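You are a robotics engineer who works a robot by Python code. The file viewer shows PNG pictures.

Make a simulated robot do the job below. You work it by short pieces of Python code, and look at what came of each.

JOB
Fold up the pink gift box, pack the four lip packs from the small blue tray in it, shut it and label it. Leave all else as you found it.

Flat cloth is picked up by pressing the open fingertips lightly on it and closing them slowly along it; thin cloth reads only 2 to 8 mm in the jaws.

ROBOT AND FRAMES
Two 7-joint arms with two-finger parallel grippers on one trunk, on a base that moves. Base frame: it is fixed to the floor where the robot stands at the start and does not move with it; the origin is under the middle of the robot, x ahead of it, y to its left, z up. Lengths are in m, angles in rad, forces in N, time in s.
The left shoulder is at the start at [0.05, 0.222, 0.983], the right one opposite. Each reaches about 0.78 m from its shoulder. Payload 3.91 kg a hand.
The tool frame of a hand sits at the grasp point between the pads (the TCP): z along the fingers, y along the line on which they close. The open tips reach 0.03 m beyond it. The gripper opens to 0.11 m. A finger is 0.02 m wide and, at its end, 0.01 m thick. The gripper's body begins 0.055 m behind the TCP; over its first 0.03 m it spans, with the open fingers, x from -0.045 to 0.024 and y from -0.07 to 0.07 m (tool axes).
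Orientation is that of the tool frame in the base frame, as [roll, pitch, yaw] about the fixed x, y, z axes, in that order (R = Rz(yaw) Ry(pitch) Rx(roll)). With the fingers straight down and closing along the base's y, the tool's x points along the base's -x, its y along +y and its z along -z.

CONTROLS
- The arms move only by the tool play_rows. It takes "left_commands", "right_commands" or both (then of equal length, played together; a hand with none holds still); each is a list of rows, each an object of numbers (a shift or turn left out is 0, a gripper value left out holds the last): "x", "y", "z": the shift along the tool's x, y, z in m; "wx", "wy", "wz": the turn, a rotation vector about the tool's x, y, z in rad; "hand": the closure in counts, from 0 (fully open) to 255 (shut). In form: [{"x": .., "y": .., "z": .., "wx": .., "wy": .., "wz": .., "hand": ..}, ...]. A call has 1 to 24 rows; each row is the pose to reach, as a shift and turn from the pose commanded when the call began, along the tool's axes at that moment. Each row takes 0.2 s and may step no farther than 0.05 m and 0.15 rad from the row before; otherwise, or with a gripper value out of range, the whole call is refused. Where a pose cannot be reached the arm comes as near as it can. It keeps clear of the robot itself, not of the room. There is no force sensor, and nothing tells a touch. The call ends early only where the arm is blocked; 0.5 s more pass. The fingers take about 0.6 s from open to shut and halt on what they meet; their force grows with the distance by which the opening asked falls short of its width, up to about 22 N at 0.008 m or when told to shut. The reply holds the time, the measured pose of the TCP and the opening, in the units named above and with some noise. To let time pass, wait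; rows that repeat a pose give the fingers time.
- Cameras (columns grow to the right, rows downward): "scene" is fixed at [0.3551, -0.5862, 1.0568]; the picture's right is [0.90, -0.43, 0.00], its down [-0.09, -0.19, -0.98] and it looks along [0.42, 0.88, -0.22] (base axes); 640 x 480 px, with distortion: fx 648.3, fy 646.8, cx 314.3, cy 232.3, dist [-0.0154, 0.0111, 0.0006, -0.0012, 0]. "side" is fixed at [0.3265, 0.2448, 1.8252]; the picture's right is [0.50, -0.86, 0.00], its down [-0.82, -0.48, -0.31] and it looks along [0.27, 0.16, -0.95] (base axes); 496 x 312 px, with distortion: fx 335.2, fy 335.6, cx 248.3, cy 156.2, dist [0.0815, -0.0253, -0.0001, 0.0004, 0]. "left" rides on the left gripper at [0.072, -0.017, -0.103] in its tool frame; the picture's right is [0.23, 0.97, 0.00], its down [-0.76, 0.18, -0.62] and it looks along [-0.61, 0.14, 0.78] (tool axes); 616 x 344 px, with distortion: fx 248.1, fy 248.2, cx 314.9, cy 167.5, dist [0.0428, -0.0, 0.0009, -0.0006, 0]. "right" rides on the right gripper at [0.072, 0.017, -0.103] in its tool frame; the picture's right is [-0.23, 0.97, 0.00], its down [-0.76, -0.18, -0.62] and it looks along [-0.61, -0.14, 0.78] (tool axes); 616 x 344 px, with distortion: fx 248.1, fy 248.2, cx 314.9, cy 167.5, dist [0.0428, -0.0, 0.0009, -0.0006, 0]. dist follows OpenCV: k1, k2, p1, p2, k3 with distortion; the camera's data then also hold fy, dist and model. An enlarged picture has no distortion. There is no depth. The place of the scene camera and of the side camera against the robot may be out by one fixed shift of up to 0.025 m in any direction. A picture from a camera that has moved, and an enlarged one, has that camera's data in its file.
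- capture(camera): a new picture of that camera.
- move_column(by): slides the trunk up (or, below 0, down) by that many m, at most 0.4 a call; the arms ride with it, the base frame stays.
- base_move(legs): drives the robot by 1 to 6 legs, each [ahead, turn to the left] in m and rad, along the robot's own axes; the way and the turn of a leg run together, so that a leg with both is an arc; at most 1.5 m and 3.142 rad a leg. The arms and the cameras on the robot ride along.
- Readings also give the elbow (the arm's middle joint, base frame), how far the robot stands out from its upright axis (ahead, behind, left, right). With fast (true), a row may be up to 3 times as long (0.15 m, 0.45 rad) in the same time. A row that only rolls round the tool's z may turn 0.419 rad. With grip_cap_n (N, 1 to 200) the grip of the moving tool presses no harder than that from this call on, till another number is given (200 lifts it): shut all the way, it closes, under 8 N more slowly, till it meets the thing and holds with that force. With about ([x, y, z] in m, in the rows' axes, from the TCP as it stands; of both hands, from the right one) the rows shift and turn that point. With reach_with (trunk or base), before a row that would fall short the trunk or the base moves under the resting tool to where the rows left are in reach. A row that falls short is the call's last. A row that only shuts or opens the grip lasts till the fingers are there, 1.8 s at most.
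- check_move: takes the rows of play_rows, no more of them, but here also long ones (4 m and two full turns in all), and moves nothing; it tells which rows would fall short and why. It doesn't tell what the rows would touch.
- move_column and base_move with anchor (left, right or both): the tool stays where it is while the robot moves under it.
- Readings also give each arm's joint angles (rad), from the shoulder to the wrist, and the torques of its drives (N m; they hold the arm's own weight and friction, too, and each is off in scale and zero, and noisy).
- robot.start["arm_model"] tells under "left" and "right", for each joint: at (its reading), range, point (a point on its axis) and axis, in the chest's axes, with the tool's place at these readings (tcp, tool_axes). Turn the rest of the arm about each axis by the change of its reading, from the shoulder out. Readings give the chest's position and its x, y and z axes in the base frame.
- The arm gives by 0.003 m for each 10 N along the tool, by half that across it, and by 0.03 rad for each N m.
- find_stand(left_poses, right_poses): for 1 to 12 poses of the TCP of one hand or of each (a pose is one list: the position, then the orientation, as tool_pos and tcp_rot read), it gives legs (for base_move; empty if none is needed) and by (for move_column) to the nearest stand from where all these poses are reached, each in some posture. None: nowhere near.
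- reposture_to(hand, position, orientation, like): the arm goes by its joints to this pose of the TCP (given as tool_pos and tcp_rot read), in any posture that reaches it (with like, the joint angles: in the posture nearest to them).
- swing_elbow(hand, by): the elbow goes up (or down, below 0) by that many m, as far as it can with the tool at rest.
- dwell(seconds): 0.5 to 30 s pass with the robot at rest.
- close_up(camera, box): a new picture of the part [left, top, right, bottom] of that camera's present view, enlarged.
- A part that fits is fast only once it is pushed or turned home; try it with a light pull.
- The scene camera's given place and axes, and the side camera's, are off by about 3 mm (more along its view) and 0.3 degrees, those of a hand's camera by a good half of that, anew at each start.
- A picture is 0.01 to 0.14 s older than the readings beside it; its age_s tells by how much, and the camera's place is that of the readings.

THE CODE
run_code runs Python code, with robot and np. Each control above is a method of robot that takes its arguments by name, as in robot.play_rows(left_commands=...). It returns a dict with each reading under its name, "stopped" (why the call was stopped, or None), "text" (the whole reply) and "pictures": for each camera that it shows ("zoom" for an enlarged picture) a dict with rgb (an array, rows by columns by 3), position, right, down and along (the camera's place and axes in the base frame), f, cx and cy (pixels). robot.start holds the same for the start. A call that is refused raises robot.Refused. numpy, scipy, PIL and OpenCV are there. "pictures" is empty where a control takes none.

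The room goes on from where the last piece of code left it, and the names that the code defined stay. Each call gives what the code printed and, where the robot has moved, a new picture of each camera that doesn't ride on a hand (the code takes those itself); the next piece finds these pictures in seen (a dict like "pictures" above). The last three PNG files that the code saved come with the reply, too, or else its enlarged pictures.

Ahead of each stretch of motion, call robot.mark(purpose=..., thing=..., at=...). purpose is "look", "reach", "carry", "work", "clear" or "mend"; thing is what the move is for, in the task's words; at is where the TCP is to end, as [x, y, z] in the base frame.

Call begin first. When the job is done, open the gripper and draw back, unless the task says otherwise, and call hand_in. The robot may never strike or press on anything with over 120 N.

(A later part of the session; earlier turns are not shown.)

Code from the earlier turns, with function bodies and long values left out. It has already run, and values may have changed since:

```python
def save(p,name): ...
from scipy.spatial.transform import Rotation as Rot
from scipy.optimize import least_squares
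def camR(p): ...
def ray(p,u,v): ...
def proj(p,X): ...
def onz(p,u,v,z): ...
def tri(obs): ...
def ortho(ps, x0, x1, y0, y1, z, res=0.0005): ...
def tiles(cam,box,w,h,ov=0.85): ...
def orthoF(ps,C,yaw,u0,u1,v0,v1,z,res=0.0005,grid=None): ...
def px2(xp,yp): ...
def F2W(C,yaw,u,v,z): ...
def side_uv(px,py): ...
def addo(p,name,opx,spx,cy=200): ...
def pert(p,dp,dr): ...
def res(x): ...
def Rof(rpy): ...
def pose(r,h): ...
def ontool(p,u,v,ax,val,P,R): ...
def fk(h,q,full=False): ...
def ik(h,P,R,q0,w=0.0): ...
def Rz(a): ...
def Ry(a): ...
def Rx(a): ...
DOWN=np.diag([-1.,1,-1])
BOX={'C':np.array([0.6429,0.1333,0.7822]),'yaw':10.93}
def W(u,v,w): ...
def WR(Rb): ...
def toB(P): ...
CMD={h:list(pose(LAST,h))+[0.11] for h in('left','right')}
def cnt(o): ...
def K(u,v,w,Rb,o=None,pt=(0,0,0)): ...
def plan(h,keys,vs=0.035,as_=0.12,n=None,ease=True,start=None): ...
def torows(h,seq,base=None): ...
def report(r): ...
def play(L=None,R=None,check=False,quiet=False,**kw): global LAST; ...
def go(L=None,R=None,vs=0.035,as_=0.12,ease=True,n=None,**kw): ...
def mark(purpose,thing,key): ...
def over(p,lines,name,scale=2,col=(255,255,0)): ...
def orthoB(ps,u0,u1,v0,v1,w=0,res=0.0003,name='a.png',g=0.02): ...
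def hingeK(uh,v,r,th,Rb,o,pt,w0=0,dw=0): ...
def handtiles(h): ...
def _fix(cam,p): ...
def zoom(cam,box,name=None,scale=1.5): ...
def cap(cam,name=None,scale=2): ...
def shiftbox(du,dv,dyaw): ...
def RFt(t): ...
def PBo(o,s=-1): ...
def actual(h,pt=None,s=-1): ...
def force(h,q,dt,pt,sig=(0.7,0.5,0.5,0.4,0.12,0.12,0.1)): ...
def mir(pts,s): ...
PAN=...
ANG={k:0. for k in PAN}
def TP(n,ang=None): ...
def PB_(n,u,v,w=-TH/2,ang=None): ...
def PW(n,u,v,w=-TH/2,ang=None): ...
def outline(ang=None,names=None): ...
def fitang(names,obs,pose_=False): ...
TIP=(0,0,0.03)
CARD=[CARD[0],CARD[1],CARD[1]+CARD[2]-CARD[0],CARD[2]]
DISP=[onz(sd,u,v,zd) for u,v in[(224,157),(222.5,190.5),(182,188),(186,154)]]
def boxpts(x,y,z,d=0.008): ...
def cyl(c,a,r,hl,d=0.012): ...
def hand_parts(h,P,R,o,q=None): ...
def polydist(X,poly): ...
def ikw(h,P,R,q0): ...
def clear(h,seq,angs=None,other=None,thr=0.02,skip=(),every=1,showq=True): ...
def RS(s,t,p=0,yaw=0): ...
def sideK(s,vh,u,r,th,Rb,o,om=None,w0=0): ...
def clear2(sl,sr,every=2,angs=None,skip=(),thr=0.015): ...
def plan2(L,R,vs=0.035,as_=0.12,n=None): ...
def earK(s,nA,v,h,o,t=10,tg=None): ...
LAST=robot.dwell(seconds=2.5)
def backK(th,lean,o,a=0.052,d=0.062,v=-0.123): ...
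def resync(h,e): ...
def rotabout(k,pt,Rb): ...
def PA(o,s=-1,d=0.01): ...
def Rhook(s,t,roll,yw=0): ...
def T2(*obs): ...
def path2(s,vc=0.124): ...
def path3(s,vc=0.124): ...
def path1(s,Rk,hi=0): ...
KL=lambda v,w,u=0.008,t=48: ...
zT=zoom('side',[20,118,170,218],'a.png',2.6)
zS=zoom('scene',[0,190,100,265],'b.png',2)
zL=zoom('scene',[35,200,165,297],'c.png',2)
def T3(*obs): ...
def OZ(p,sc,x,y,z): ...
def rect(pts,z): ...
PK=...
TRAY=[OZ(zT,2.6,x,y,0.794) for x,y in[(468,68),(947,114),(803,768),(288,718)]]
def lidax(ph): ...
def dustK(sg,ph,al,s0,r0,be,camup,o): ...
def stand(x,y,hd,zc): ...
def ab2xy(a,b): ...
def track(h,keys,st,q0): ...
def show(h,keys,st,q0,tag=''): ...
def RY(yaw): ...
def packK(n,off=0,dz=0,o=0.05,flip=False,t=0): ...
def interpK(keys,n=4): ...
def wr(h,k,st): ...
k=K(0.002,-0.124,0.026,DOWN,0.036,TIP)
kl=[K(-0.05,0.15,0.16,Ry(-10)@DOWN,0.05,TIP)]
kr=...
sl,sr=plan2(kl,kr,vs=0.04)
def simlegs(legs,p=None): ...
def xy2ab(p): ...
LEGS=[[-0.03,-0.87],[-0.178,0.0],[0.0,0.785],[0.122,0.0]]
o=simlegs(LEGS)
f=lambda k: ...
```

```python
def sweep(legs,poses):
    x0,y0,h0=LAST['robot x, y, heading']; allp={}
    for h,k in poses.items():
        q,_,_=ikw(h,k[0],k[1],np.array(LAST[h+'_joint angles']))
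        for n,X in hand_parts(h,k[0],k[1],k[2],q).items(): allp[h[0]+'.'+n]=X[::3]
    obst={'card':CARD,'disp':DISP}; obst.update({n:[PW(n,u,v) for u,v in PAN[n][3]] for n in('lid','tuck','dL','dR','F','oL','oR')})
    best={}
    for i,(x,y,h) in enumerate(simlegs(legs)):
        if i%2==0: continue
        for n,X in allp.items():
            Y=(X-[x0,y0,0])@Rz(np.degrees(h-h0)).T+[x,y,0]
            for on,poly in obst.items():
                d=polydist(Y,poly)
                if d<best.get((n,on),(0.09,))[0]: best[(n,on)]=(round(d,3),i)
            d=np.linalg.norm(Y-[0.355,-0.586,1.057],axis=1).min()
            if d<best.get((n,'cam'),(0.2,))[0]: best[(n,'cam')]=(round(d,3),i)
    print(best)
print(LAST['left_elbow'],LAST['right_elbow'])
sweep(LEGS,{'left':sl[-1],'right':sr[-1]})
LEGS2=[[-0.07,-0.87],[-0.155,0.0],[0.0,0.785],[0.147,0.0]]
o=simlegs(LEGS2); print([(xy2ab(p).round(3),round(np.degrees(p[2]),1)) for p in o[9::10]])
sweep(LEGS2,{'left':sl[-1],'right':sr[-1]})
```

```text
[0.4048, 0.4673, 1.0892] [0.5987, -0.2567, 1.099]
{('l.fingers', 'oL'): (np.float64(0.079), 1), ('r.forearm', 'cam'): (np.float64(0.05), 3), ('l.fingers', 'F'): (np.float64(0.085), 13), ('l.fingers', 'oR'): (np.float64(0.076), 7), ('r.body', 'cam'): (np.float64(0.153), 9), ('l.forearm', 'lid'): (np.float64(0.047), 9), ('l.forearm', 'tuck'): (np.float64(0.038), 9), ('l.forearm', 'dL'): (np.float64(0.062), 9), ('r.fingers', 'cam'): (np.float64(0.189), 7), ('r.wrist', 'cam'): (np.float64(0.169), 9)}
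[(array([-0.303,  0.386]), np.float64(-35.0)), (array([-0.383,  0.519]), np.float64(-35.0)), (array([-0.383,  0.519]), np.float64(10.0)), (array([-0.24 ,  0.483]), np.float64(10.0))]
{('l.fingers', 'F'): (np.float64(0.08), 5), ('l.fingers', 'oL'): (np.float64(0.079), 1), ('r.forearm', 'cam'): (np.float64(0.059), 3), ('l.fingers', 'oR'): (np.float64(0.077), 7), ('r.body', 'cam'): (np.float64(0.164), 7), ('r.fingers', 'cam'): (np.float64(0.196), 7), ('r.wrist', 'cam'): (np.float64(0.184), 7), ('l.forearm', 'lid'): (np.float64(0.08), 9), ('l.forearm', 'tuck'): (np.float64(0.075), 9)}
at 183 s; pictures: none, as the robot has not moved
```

```python
mark('clear','pink gift box',sr[-1])
r=play(sl,sr,quiet=True)
LEGS2=[[-0.07,-0.87],[-0.165,0.0],[0.0,0.785],[0.15,0.0]]
x,y,h=simlegs(LEGS2)[-1]; x0,y0,h0=LAST['robot x, y, heading']
mark('reach','lip packs in the blue tray',Rz(np.degrees(h-h0))@(CMD['left'][0]-[x0,y0,0])+[x,y,0])
r=robot.base_move(legs=LEGS2); LAST=r
def sync(hs=('left','right')):
    for h in hs:
        P,R=pose(LAST,h); CMD[h]=[P,R,CMD[h][2]]
sync(); report(r); print(r['robot x, y, heading'],xy2ab(r['robot x, y, heading']))
pC=cap('left','c.png',2)
```

```text
t 192.8 stopped None chest z 1.061
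L box [-0.0814  0.2621  0.1887] err_mm [0. 0. 0.] rot_err [0. 0. 0.] grip 0.0501 q [ 1.77  0.75 -1.47  1.96  1.64 -1.66  1.11] tq [13.  -0.1  5.6 -1.  -0.2  0.1  0.1]
R box [-0.1482 -0.1745  0.1982] err_mm [0. 0. 0.] rot_err [0. 0. 0.] grip 0.0352 q [ 2.15  1.26 -1.81  2.15 -1.25  1.73 -1.61] tq [ 5.3 -2.6  5.2 -1.8 -0.1  0.  -0.1]
[0.1473, 0.1614, 0.185] [-0.2451  0.496 ]
at 193 s; pictures: scene, side, c.png
```

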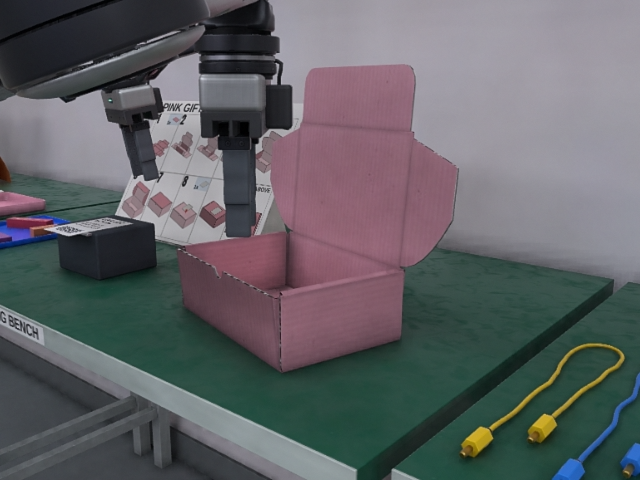

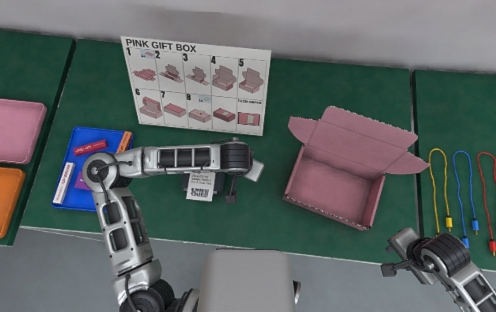

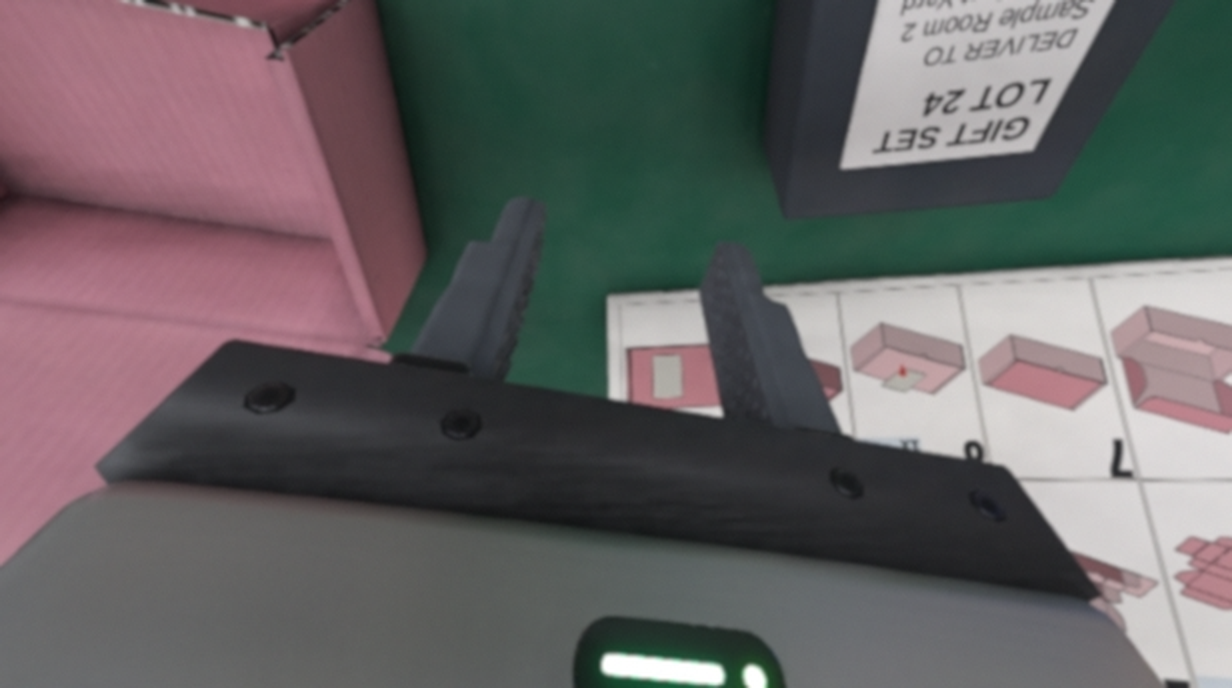

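```python
pA=zoom('scene',[120,50,560,380],None,2); pT=zoom('side',[270,95,440,240],None,2)
ol=outline(names=['base','F','B','lid','tuck','dL','dR','oL','oR'])
over(pA,ol,'a.png',2); over(pT,ol,'b.png',2.5); over(pC,ol+[DISP+DISP[:1],CARD+CARD[:1]],'c.png',2)
```

```text
at 193 s; pictures: a.png, b.png, c.png
```

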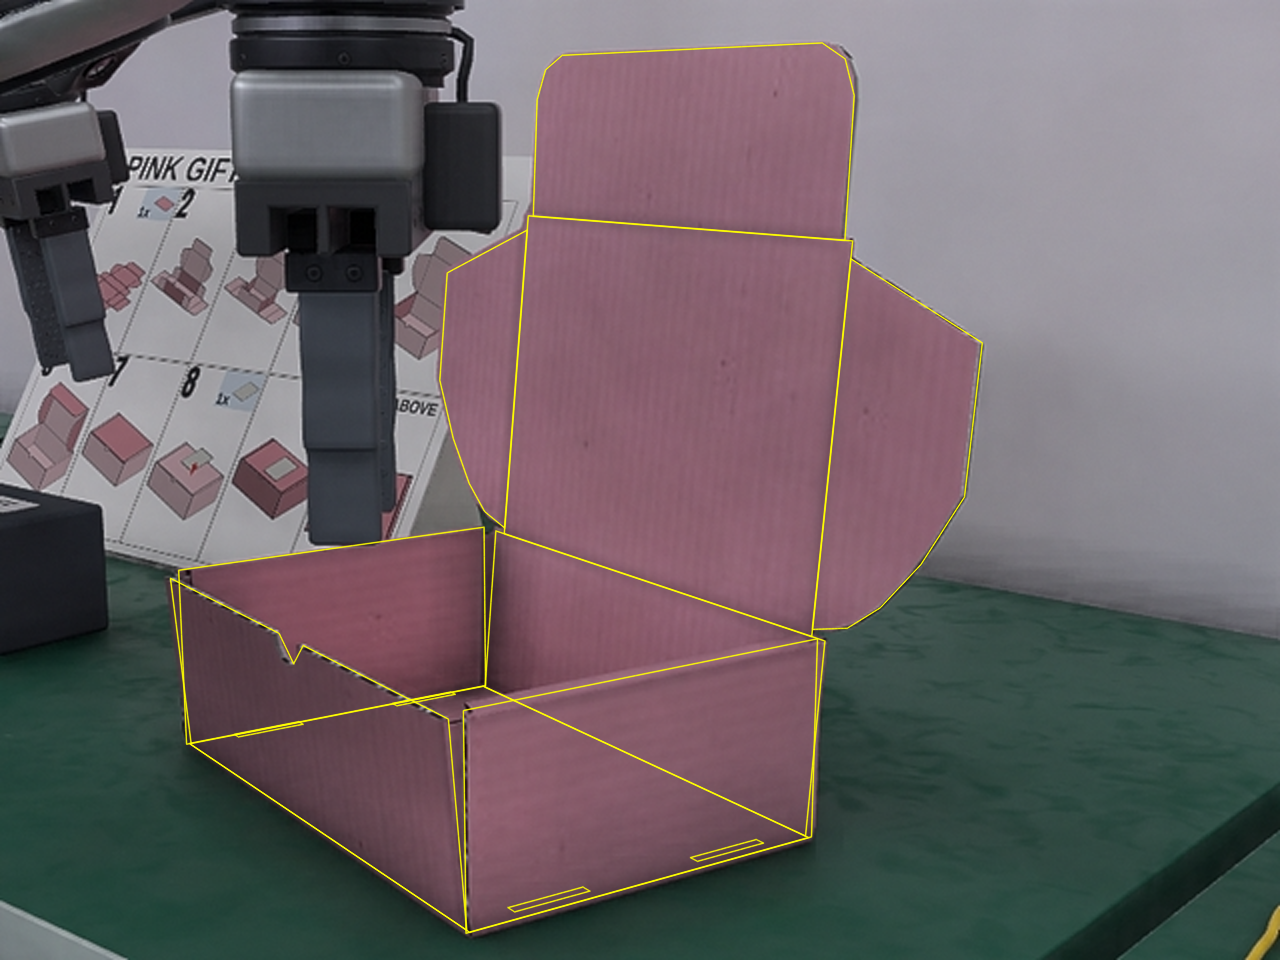

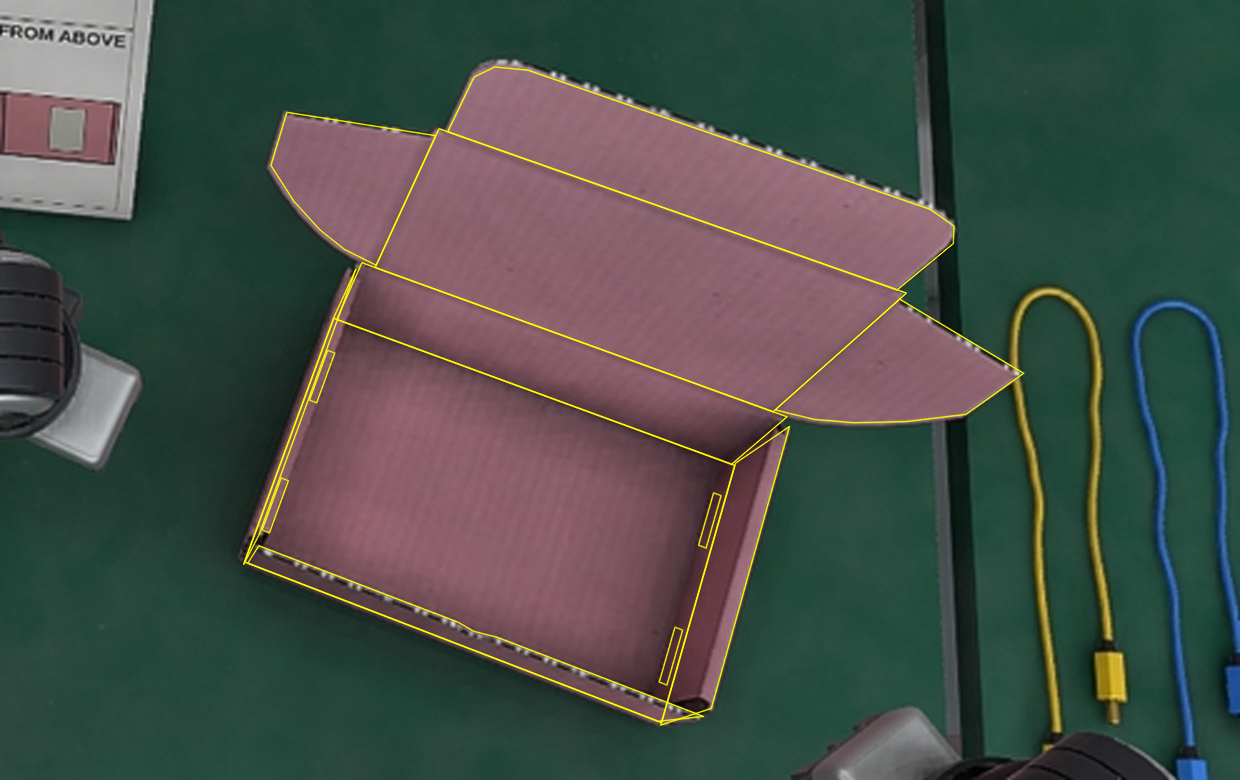

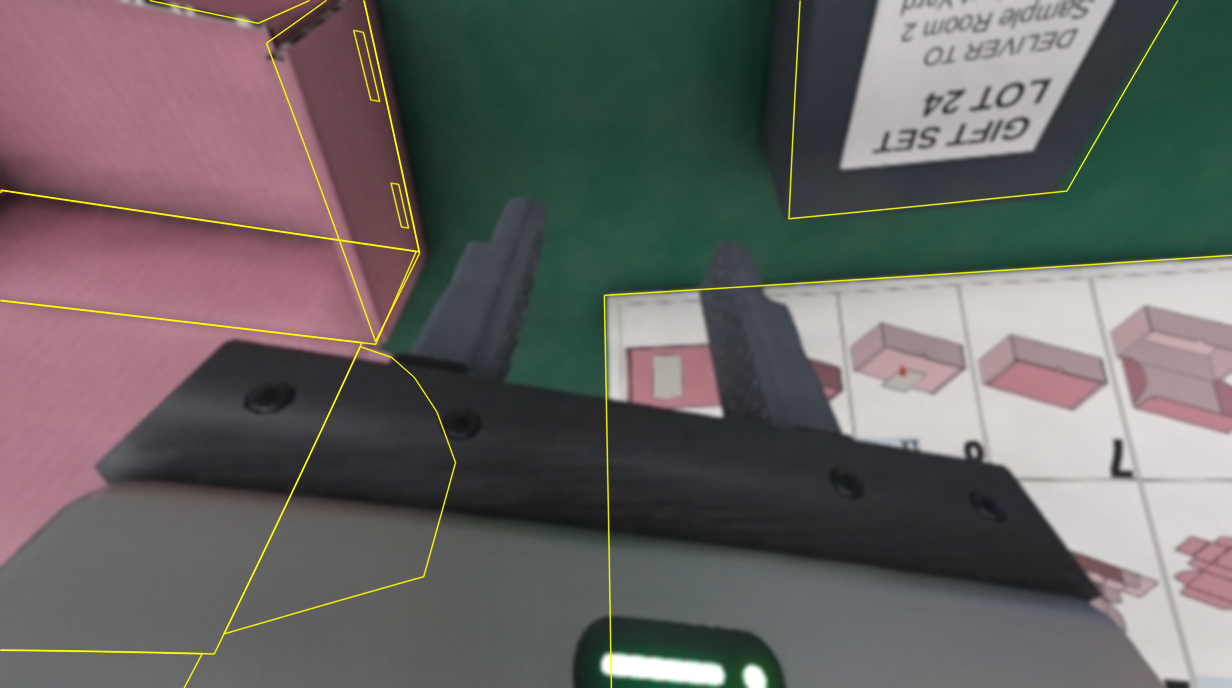

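```python
def WK(x,y,z,yaw,t,o,*rest):
    R=Rz(yaw)@Ry(-t)@DOWN; return (np.array([x,y,z])-R@np.array(TIP),R,o,*rest)
GR={'purple':dict(yaw=PK['purple']['yaw']+180,t=15,z=0.7885,v=-0.048,w=0.0514),
    'red':dict(yaw=PK['red']['yaw']+180,t=10,z=0.789,v=0.005,w=0.0216),
    'orange':dict(yaw=PK['orange']['yaw'],t=0,z=0.7945,v=0.043,w=0.0217),
    'white':dict(yaw=PK['white']['yaw'],t=0,z=0.794,v=0.081,w=0.0215)}
def gk(n,dz,o,*rest): g=GR[n]; c=PK[n]['c']; return WK(c[0],c[1],g['z']+dz,g['yaw'],g['t'],o,*rest)
def pk(n,dz,o,*rest,du=0,dv=0): g=GR[n]; c=W(0.003+du,g['v']+dv,0); return WK(c[0],c[1],g['z']+dz,BOX['yaw'],g['t'],o,*rest)
keys=[WK(0.44,0.58,0.93,50,12,0.065),WK(0.33,0.75,0.885,98,15,0.075),gk('purple',0.05,0.075,0.025)]
sl=plan('left',keys,vs=0.045,as_=0.14)
clear2(sl,[tuple(CMD['right'])],every=3)
play(sl,check=True)
st=(np.array(LAST['chest position']),np.array(LAST['chest axes']).T)
print({n:(round(wr('left',gk(n,0,0),st),3),round(wr('left',pk(n,0,0),st),3)) for n in GR})
```

```text
0 [ 2.01 -1.67  1.17] [ 2.15  1.73 -1.61] 
3 [ 2.12 -1.72  1.32] [ 2.15  1.73 -1.61] 
6 [ 2.16 -1.77  1.42] [ 2.15  1.73 -1.61] 
9 [ 2.1  -1.79  1.52] [ 2.15  1.73 -1.61] 
12 [ 1.98 -1.76  1.63] [ 2.15  1.73 -1.61] 
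15 [ 1.89 -1.66  1.73] [ 2.15  1.73 -1.61] 
16 [ 1.87 -1.62  1.76] [ 2.15  1.73 -1.61] 
check 17 rows: every row is in reach
{'purple': (np.float64(0.385), np.float64(0.55)), 'red': (np.float64(0.528), np.float64(0.53)), 'orange': (np.float64(0.488), np.float64(0.539)), 'white': (np.float64(0.492), np.float64(0.52))}
at 193 s; pictures: scene, side
```

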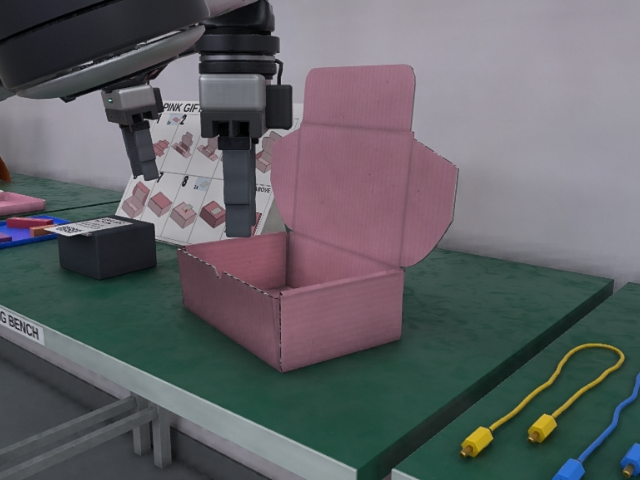

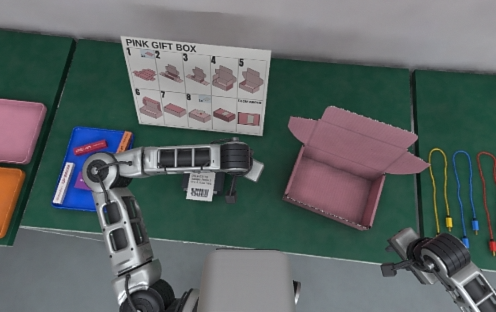

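```python
mark('reach','lip palette pack',gk('purple',0,0.075))
r=play(sl)
pC=cap('left',None)
def packlines(n):
    X=PK[n]['X']; B=X.copy(); B[:,2]=0.7827
    return [list(X)+[X[0]]]+[[a,b] for a,b in zip(X,B)]
over(pC,sum([packlines(n) for n in PK],[])+[TRAY+TRAY[:1]],'c.png',2.5)
```

```text
t 196.6 stopped None chest z 1.0612
L box [-0.2471  0.687   0.0863] err_mm [0.3 0.9 1.3] rot_err [-0.    -0.004 -0.003] grip 0.0749 q [ 1.63  1.85 -1.65  1.87  1.29 -1.61  1.76] tq [ 3.  -0.6  6.  -0.1 -0.3 -0.   0.1]
R box [-0.1478 -0.1746  0.1984] err_mm [ 0.4 -0.1  0.2] rot_err [0. 0. 0.] grip 0.0352 q [ 2.15  1.26 -1.81  2.15 -1.25  1.73 -1.61] tq [ 4.8 -3.1  4.9 -2.3 -0.2 -0.1 -0.1]
at 197 s; pictures: scene, side, c.png
```

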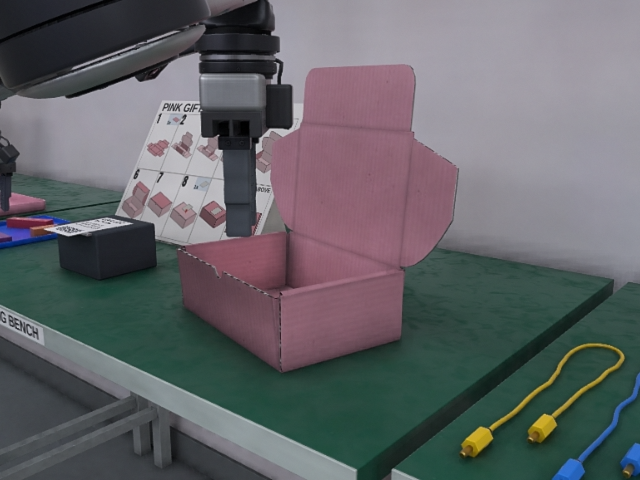

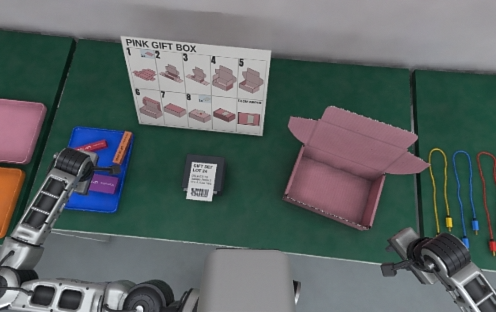

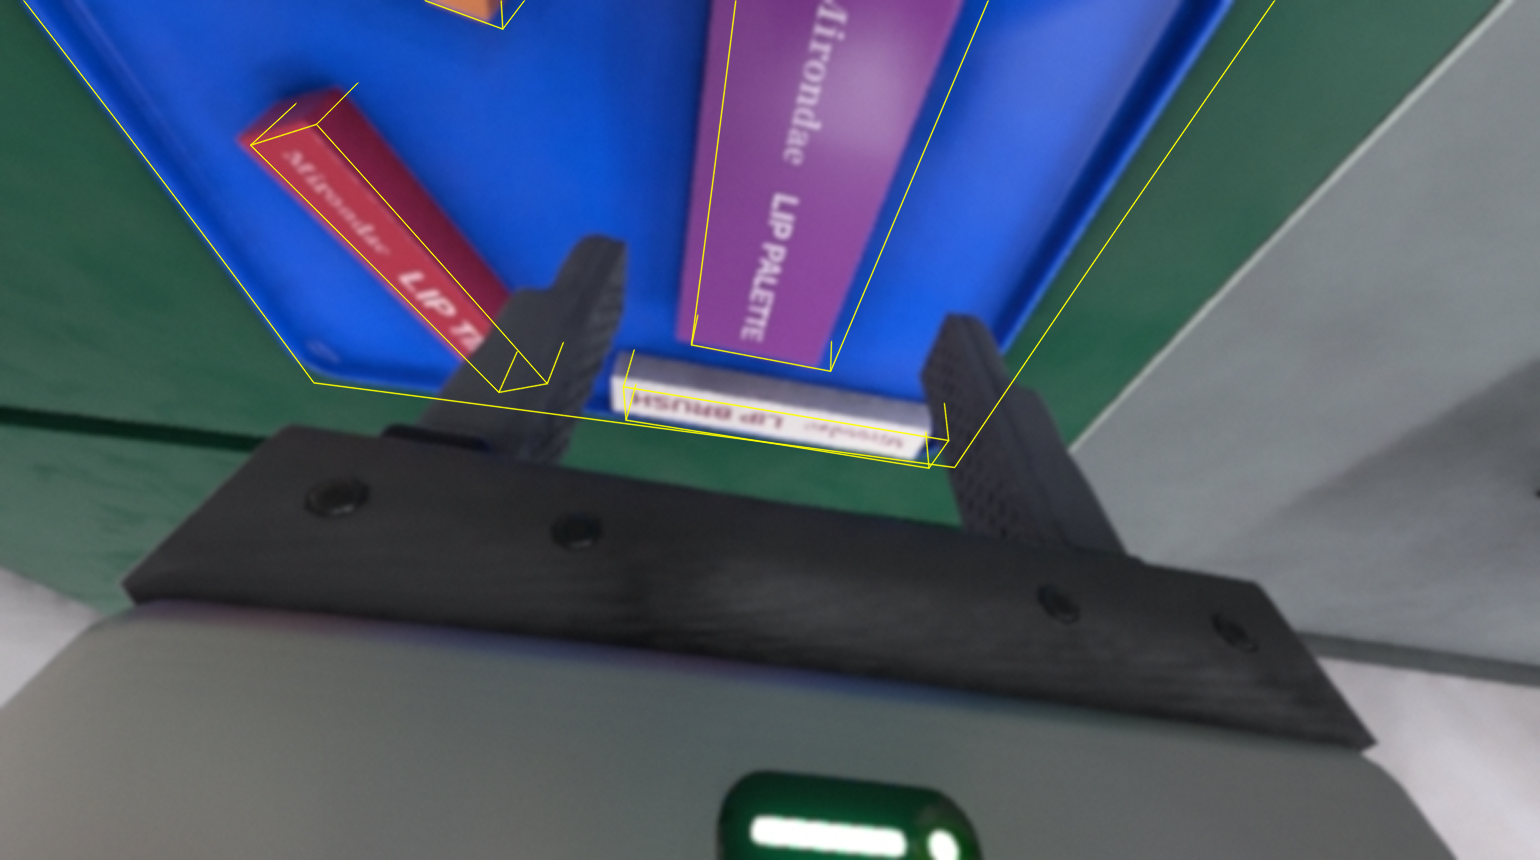

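```python
z1=zoom('left',[80,0,240,150],'a.png',2); z2=zoom('left',[230,100,400,200],'b.png',2)
zD=zoom('side',[170,145,240,210],'c.png',2)
```

```text
at 197 s; pictures: a.png, b.png, c.png
```

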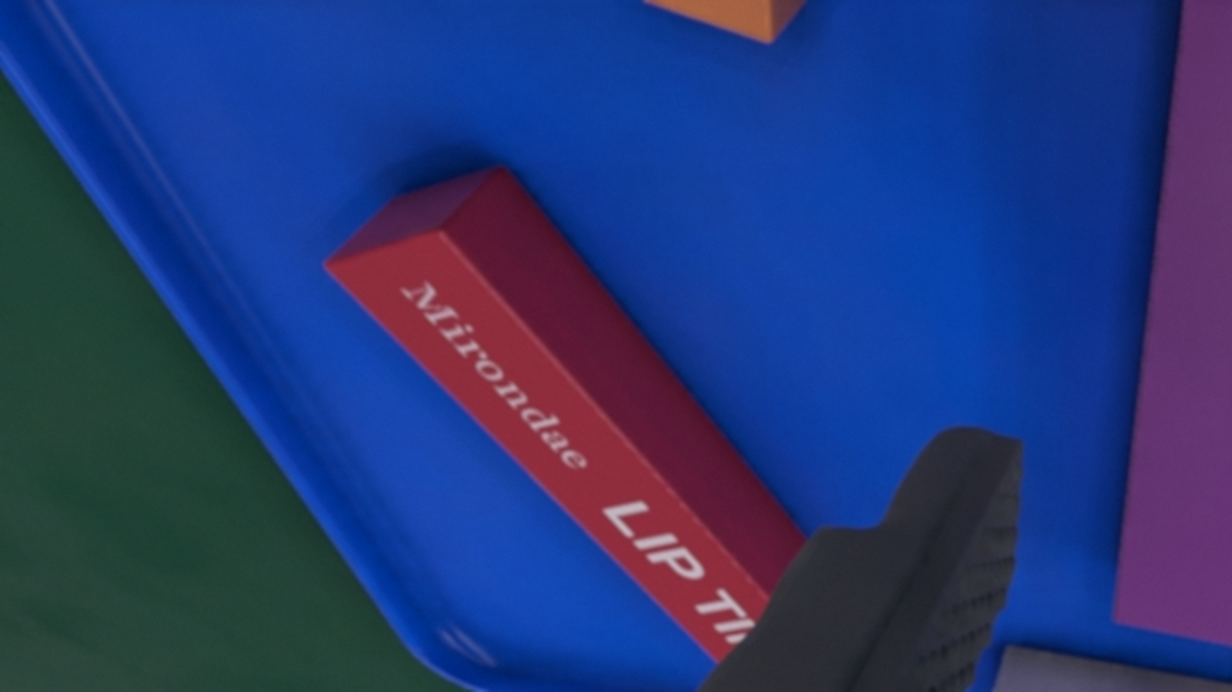

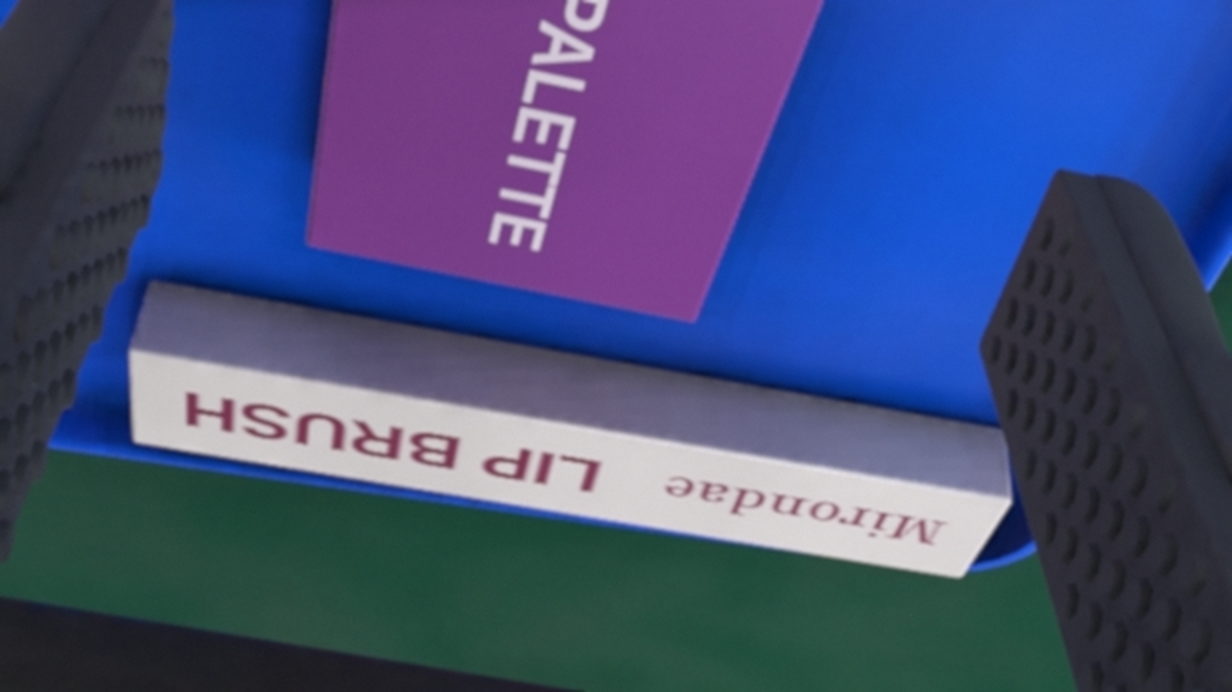

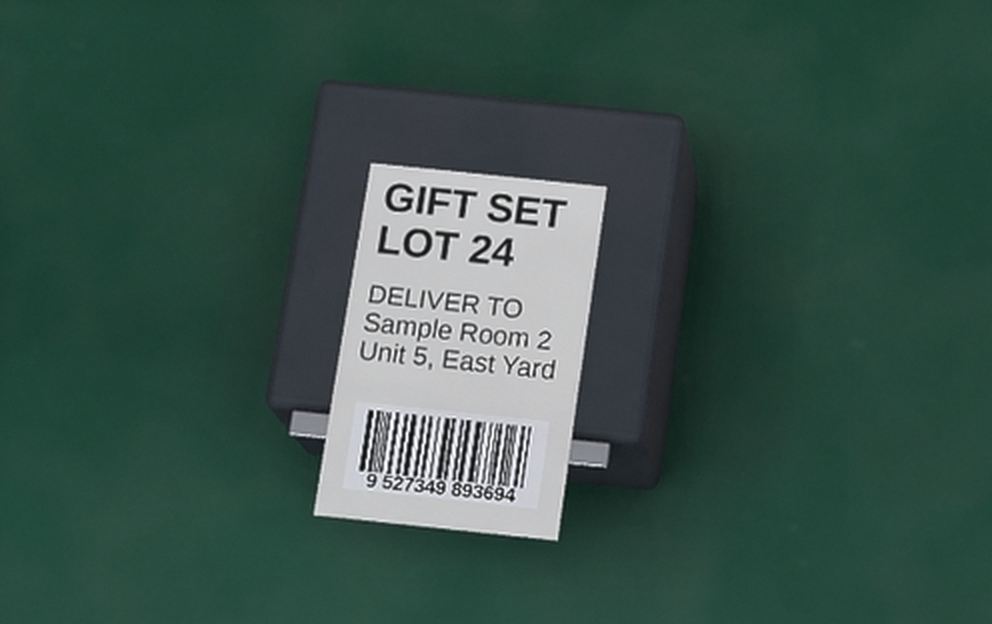

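```python
obs=[(z1,323,265,PK['red']['X'][1]),(z1,441,229,PK['red']['X'][2]),(z1,768,43,PK['orange']['X'][0]),
     (z2,307,245,PK['purple']['X'][0]),(z2,696,322,PK['purple']['X'][3]),
     (z2,129,348,PK['white']['X'][2]),(z2,132,442,PK['white']['X'][1]),(z2,961,577,PK['white']['X'][0]),(z2,1013,498,PK['white']['X'][3])]
for p,x,y,X in obs: print(((OZ(p,2,x,y,X[2])-X)*1000).round(1))
s=least_squares(lambda d:np.concatenate([proj(p,X+d/1000)[0]-((np.array([x,y])+.5)/2-.5) for p,x,y,X in obs]),[0,0,0]); print(s.x.round(1),s.fun.round(1))
# heights from vertical edges (floor guess 0.7827)
for p,top,bot in[(z1,(441,229),(503,166)),(z2,(129,348),(151,279))]:
    B=OZ(p,2,*bot,0.7827); zs=np.arange(0.79,0.81,0.0002); d=[np.linalg.norm(OZ(p,2,*top,z)[:2]-B[:2]) for z in zs]; print('top z',zs[np.argmin(d)].round(4),min(d).round(4))
LB=[T3((zD,2,x,y),(zL,2,a,b)) for x,y,a,b in[(371,163,712,177),(607,186,966,234),(558,541,330,358),(314,515,81,288)]]; print(LB)
print('bar',T3((zD,2,607,468),(zL,2,518,341)),T3((zD,2,609,443),(zL,2,559,334)))
```

```text
[2.7 0.4 0. ]
[2.3 1.  0. ]
[3.1 0.8 0. ]
[5.2 0.6 0. ]
[5.  1.2 0. ]
[ 5.4 -3.2  0. ]
[ 6.3 -3.1  0. ]
[ 9.8 -1.   0. ]
[ 9.7 -0.8  0. ]
[ 4.3  4.1 -4.3] [ 3.  -1.  -0.1 -3.  -1.5  1.9  0.5 -2.8 -3.5 -5.1 -1.8  3.6  1.3  2.9  1.6  1.5  1.1  2.5]
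top z 0.8006 0.0001
top z 0.796 0.0001
[(array([0.4983, 0.5432, 0.8555]), array([0.0005, 0.0005])), (array([0.5293, 0.4739, 0.8556]), array([0.0002, 0.0002])), (array([0.4251, 0.4271, 0.8543]), array([0.0004, 0.0004])), (array([0.394 , 0.4964, 0.8547]), array([0.0003, 0.0003]))]
bar (array([0.4523, 0.426 , 0.8545]), array([0.0006, 0.0006])) (array([0.459 , 0.4297, 0.8543]), array([0.0003, 0.0003]))
at 197 s; pictures: none, as the robot has not moved
```

```python
PK['white']=rect([(309,677),(411,358),(464,364),(363,685)],0.7995); print(PK['white']['Wd'])
obs=obs[:5]+[(z2,129,348,PK['white']['X'][2]),(z2,132,442,PK['white']['X'][1]),(z2,961,577,PK['white']['X'][0]),(z2,1013,498,PK['white']['X'][3])]
s=least_squares(lambda d:np.concatenate([proj(p,X+d/1000)[0]-((np.array([x,y])+.5)/2-.5) for p,x,y,X in obs]),[0,0,0]); print(s.x.round(1),s.fun.round(1))
s2=least_squares(lambda d:np.concatenate([proj(p,X+np.r_[d,-2.7]/1000)[0]-((np.array([x,y])+.5)/2-.5) for p,x,y,X in obs]),[0,0]); print(s2.x.round(1),s2.fun.round(1))
DO=np.r_[s2.x,-2.7]/1000
for z in (0.790,0.793,0.796,0.799):
    A=[OZ(zT,2.6,x,y,z)+DO for x,y in[(441,170),(302,655)]]; Bq=[OZ(z2,2,x,y,z+DO[2]) for x,y in[(60,445),(400,494),(700,535)]]
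    d=(A[1]-A[0]); d/=np.linalg.norm(d); n=np.array([-d[1],d[0],0])
    print(round(z+DO[2],4),[round(float((b-A[0])@n)*1000,1) for b in Bq],'white side to outer rim',[round(float((PK['white']['X'][i]+DO-A[0])@n)*1000,1) for i in(0,1)])
# rim height from the scene camera: right rim, top edge vs side camera
for z in (0.790,0.793,0.796,0.799):
    A=[OZ(zT,2.6,x,y,z) for x,y in[(938,170),(815,700)]]; Bq=[OZ(zS,2,x,y,z) for x,y in[(20,680),(400,607),(700,555)]]
    d=(A[1]-A[0]); d/=np.linalg.norm(d); n=np.array([-d[1],d[0],0]); print(round(z+DO[2],4),[round(float((b-A[0])@n)*1000,1) for b in Bq])
# check hand camera against its own fingertips
P,R=pose(LAST,'left'); o=LAST['left_grip_width']
for p in(z1,z2): print([(proj(p,P+R@np.array([x,y*o/2,0.03]))[0]*2+.5).round(0) for y in(-1,1) for x in(0.01,-0.01)])
```

```text
0.021542542859599816
[ 4.1  3.4 -3.2] [ 1.5 -0.1 -1.3 -2.2 -1.6  2.1  1.6 -0.6 -1.6 -2.9 -1.   2.   2.1  1.2  0.9 -0.3  0.1  0.7]
[4.1 3.1] [ 0.4 -0.1 -2.3 -2.3 -2.1  1.7  1.7 -0.  -1.  -2.2 -1.   2.7  2.   1.9  1.6  0.5  1.   1.5]
0.7873 [-0.8, -1.3, -1.0] white side to outer rim [10.7, 15.1]
0.7903 [1.6, 1.2, 1.4] white side to outer rim [8.9, 13.3]
0.7933 [4.1, 3.7, 3.9] white side to outer rim [7.2, 11.5]
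0.7963 [6.5, 6.1, 6.3] white side to outer rim [5.4, 9.7]
0.7873 [-12.2, -16.6, -16.5]
0.7903 [-0.5, -4.8, -4.7]
0.7933 [11.3, 6.9, 7.0]
0.7963 [23.0, 18.7, 18.8]
[array([1040.,  449.]), array([1027.,  593.]), array([1629.,  575.]), array([1573.,  700.])]
[array([198., -11.]), array([180., 201.]), array([1066.,  176.]), array([984., 360.])]
at 197 s; pictures: none, as the robot has not moved
```

```python
DO=np.array([0.0033,0.0032,-0.0027])
for p in PK.values(): p['c']=p['c']+DO; p['X']=p['X']+DO
TRAY=[t+DO for t in TRAY]
GR['purple']['z']=0.7868; GR['red']['z']=0.7865; GR['orange']['z']=0.7912; GR['white']['z']=0.7908
sl=plan('left',[gk('purple',0.02,0.072),gk('purple',0,0.068)],vs=0.02)
mark('reach','lip palette pack',sl[-1])
r=play(sl+[gk('purple',0,0.045)])
print(actual('left',TIP)[2]+0.7825)
def carry(n,o):
    g=GR[n]; c=PK[n]['c']; e=W(0.003,g['v'],0); y0=g['yaw']; y1=BOX['yaw']
    m=lambda f:(c[:2]*(1-f)+e[:2]*f)
    return [gk(n,0.022,o,0.022),WK(*m(0.06),0.865,y0+(y1-y0)*0.05,g['t'],o,0.04),WK(*m(0.25),0.91,y0+(y1-y0)*0.3,g['t'],o),WK(*m(0.55),0.915,y0+(y1-y0)*0.7,g['t'],o),
            WK(*(m(0.85)+[0.003,0]),0.912,y0+(y1-y0)*0.97,g['t'],o),pk(n,0.098,o,0.035),pk(n,0.06,o,0.03),pk(n,0.025,o,0.025)]
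sl=plan('left',carry('purple',0.045),vs=0.042,as_=0.13)
clear2(sl,[tuple(CMD['right'])],every=2,skip=('base',))
play(sl,check=True); pC=cap('left','c.png',2)
```

```text
t 198.5 stopped None chest z 1.0602
L box [-0.242   0.6884  0.0362] err_mm [ 1.6 -0.3  2.9] rot_err [-0.002 -0.003  0.001] grip 0.0512 q [ 1.59  1.81 -1.78  1.83  1.26 -1.44  1.8 ] tq [ 3.  -0.5  5.9  0.  -0.4 -0.1  0.1]
R box [-0.1478 -0.1745  0.1984] err_mm [0.4 0.  0.2] rot_err [0. 0. 0.] grip 0.0352 q [ 2.15  1.26 -1.81  2.15 -1.25  1.74 -1.61] tq [ 4.6 -3.   5.3 -2.3 -0.3 -0.  -0.2]
0.7897007002013245
0 [ 1.84 -1.49  1.79] [ 2.15  1.73 -1.61] 
2 [ 1.92 -1.64  1.79] [ 2.15  1.73 -1.61] 
4 [ 2.05 -1.77  1.83] [ 2.15  1.73 -1.61] 
6 [ 2.17 -1.83  1.85] [ 2.15  1.73 -1.61] 
8 [ 2.26 -1.83  1.9 ] [ 2.15  1.73 -1.61] 
10 [ 2.28 -1.8   1.91] [ 2.15  1.73 -1.61] 
12 [ 2.23 -1.76  1.88] [ 2.15  1.73 -1.61] 
14 [ 2.1  -1.72  1.81] [ 2.15  1.73 -1.61] 
16 [ 1.89 -1.67  1.66] [ 2.15  1.73 -1.61] 
18 [ 1.64 -1.62  1.5 ] [ 2.15  1.73 -1.61] 
20 [ 1.34 -1.59  1.38] [ 2.15  1.73 -1.61] 
22 [ 0.97 -1.54  1.23] [ 2.15  1.73 -1.61] 
24 [ 0.87 -1.49  1.2 ] [ 2.15  1.73 -1.61] 
26 [ 0.87 -1.42  1.22] [ 2.15  1.73 -1.61] 
27 [ 0.86 -1.4   1.22] [ 2.15  1.73 -1.61] 
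check 28 rows: every row is in reach
at 199 s; pictures: scene, side, c.png
```

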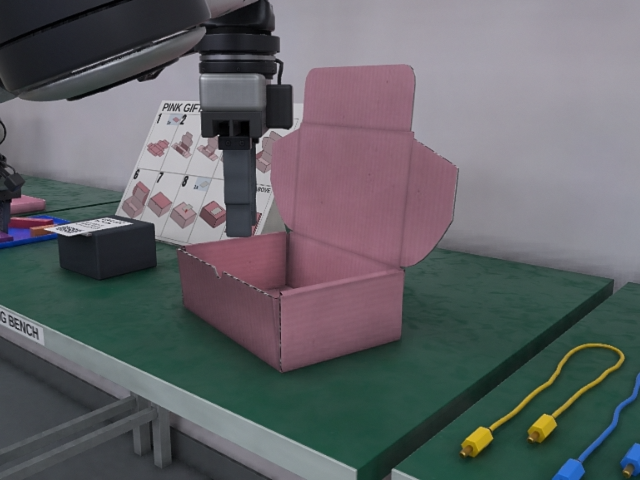

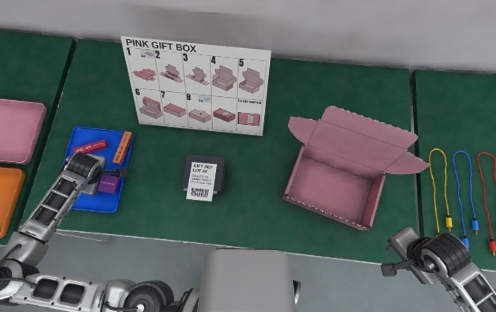

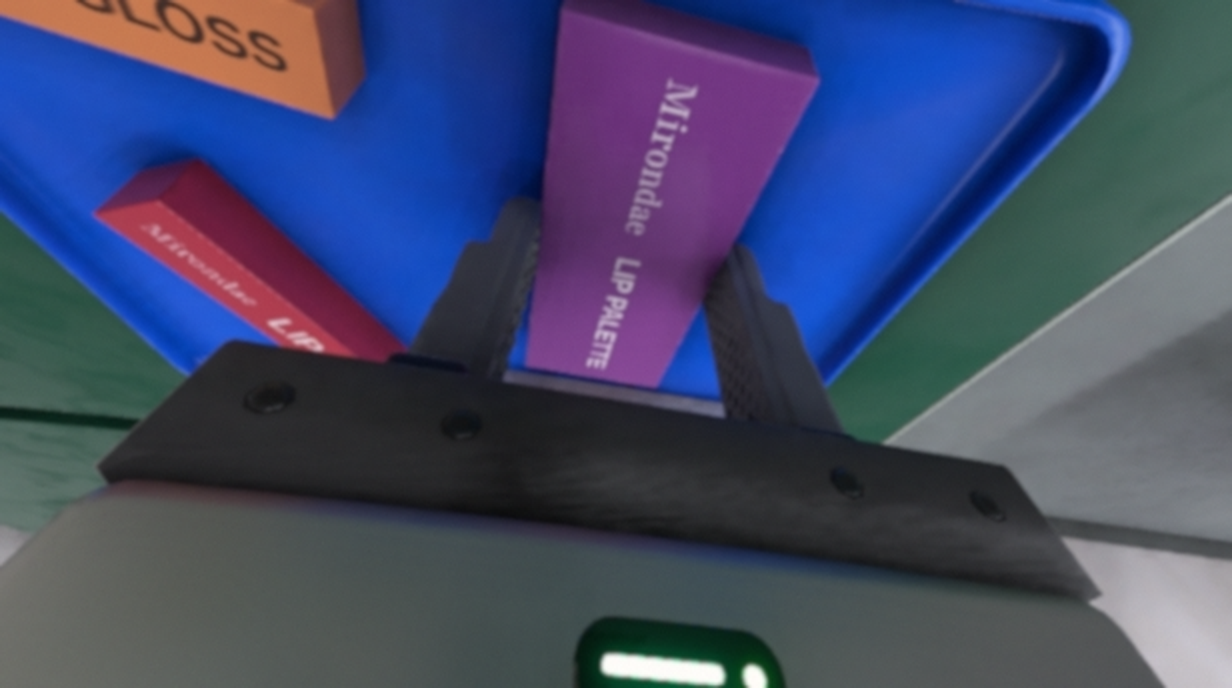

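```python
ks=carry('purple',0.045)
sl=plan('left',ks[:6],vs=0.044,as_=0.135,n=24)
mark('carry','lip palette pack',pk('purple',0,0))
r=play(sl)
pC=cap('left',None); over(pC,outline(names=['base','F','B','oL','oR']),'c.png',2)
```

```text
t 203.8 stopped None chest z 1.0613
L box [-0.0046 -0.0489  0.1354] err_mm [ 0.2 -0.9  4.1] rot_err [-0.004  0.002  0.005] grip 0.0512 q [ 1.66 -0.36 -1.55  0.87  1.39 -1.52  1.2 ] tq [15.4  1.   4.7 -0.4 -0.5  0.2  0.2]
R box [-0.1477 -0.1744  0.1985] err_mm [0.4 0.1 0.3] rot_err [0. 0. 0.] grip 0.0352 q [ 2.15  1.26 -1.81  2.15 -1.25  1.73 -1.61] tq [ 4.5 -2.2  5.  -1.8 -0.2 -0.2 -0.2]
at 204 s; pictures: scene, side, c.png
```

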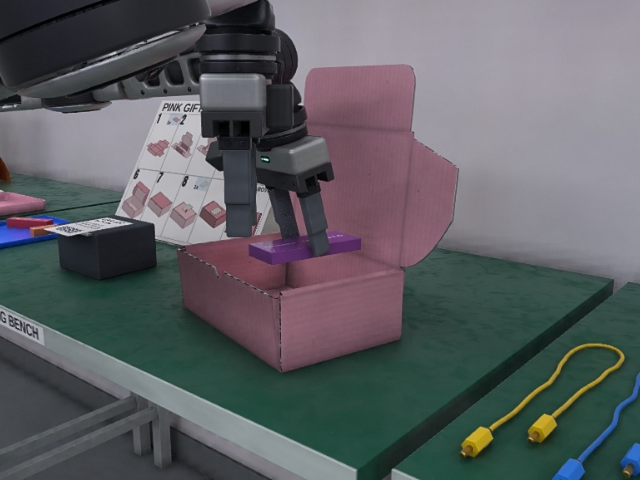

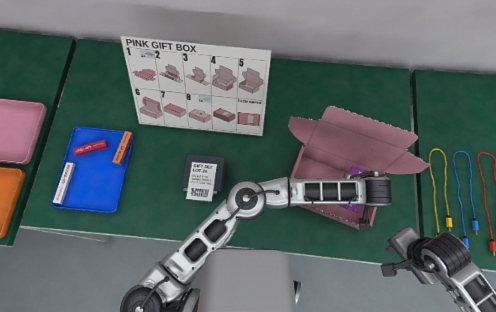

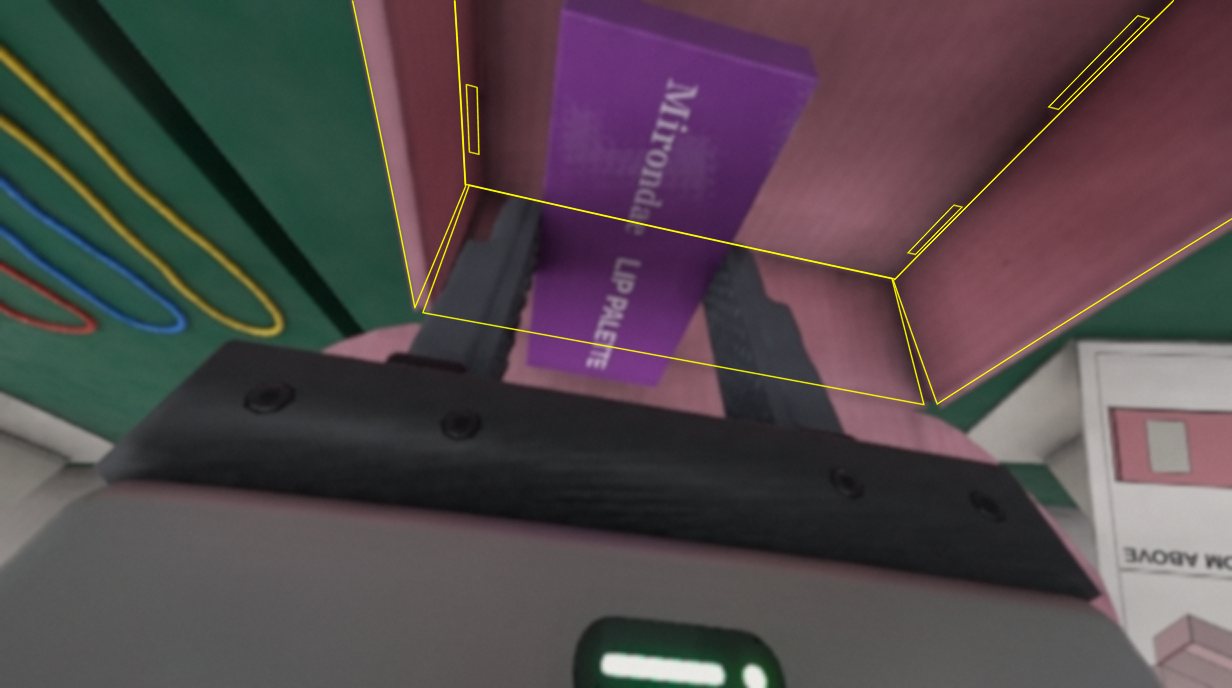

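```python
resync('left',[0,-0.5,3.5])
sl=plan('left',[pk('purple',0.06,0.045,0.03),pk('purple',0.022,0.045,0.024),pk('purple',0.002,0.045,0.012)])
mark('carry','lip palette pack',sl[-1])
r=play(sl); print(actual('left',TIP)[2]+0.7825)
pC=cap('left','c.png',2)
```

```text
t 205.3 stopped None chest z 1.0586
L box [-0.0035 -0.0487  0.0348] err_mm [ 1.2 -0.7 -0.5] rot_err [-0.003 -0.    -0.003] grip 0.0512 q [ 1.48 -0.37 -1.68  0.84  1.32 -1.36  1.22] tq [14.  -0.2  4.4 -0.2 -0.4  0.1  0. ]
R box [-0.148  -0.1744  0.1985] err_mm [0.2 0.1 0.3] rot_err [0. 0. 0.] grip 0.0352 q [ 2.15  1.26 -1.81  2.15 -1.25  1.74 -1.61] tq [ 4.4 -2.8  5.2 -2.  -0.2 -0.1 -0.1]
0.7883238808490485
at 205 s; pictures: scene, side, c.png
```

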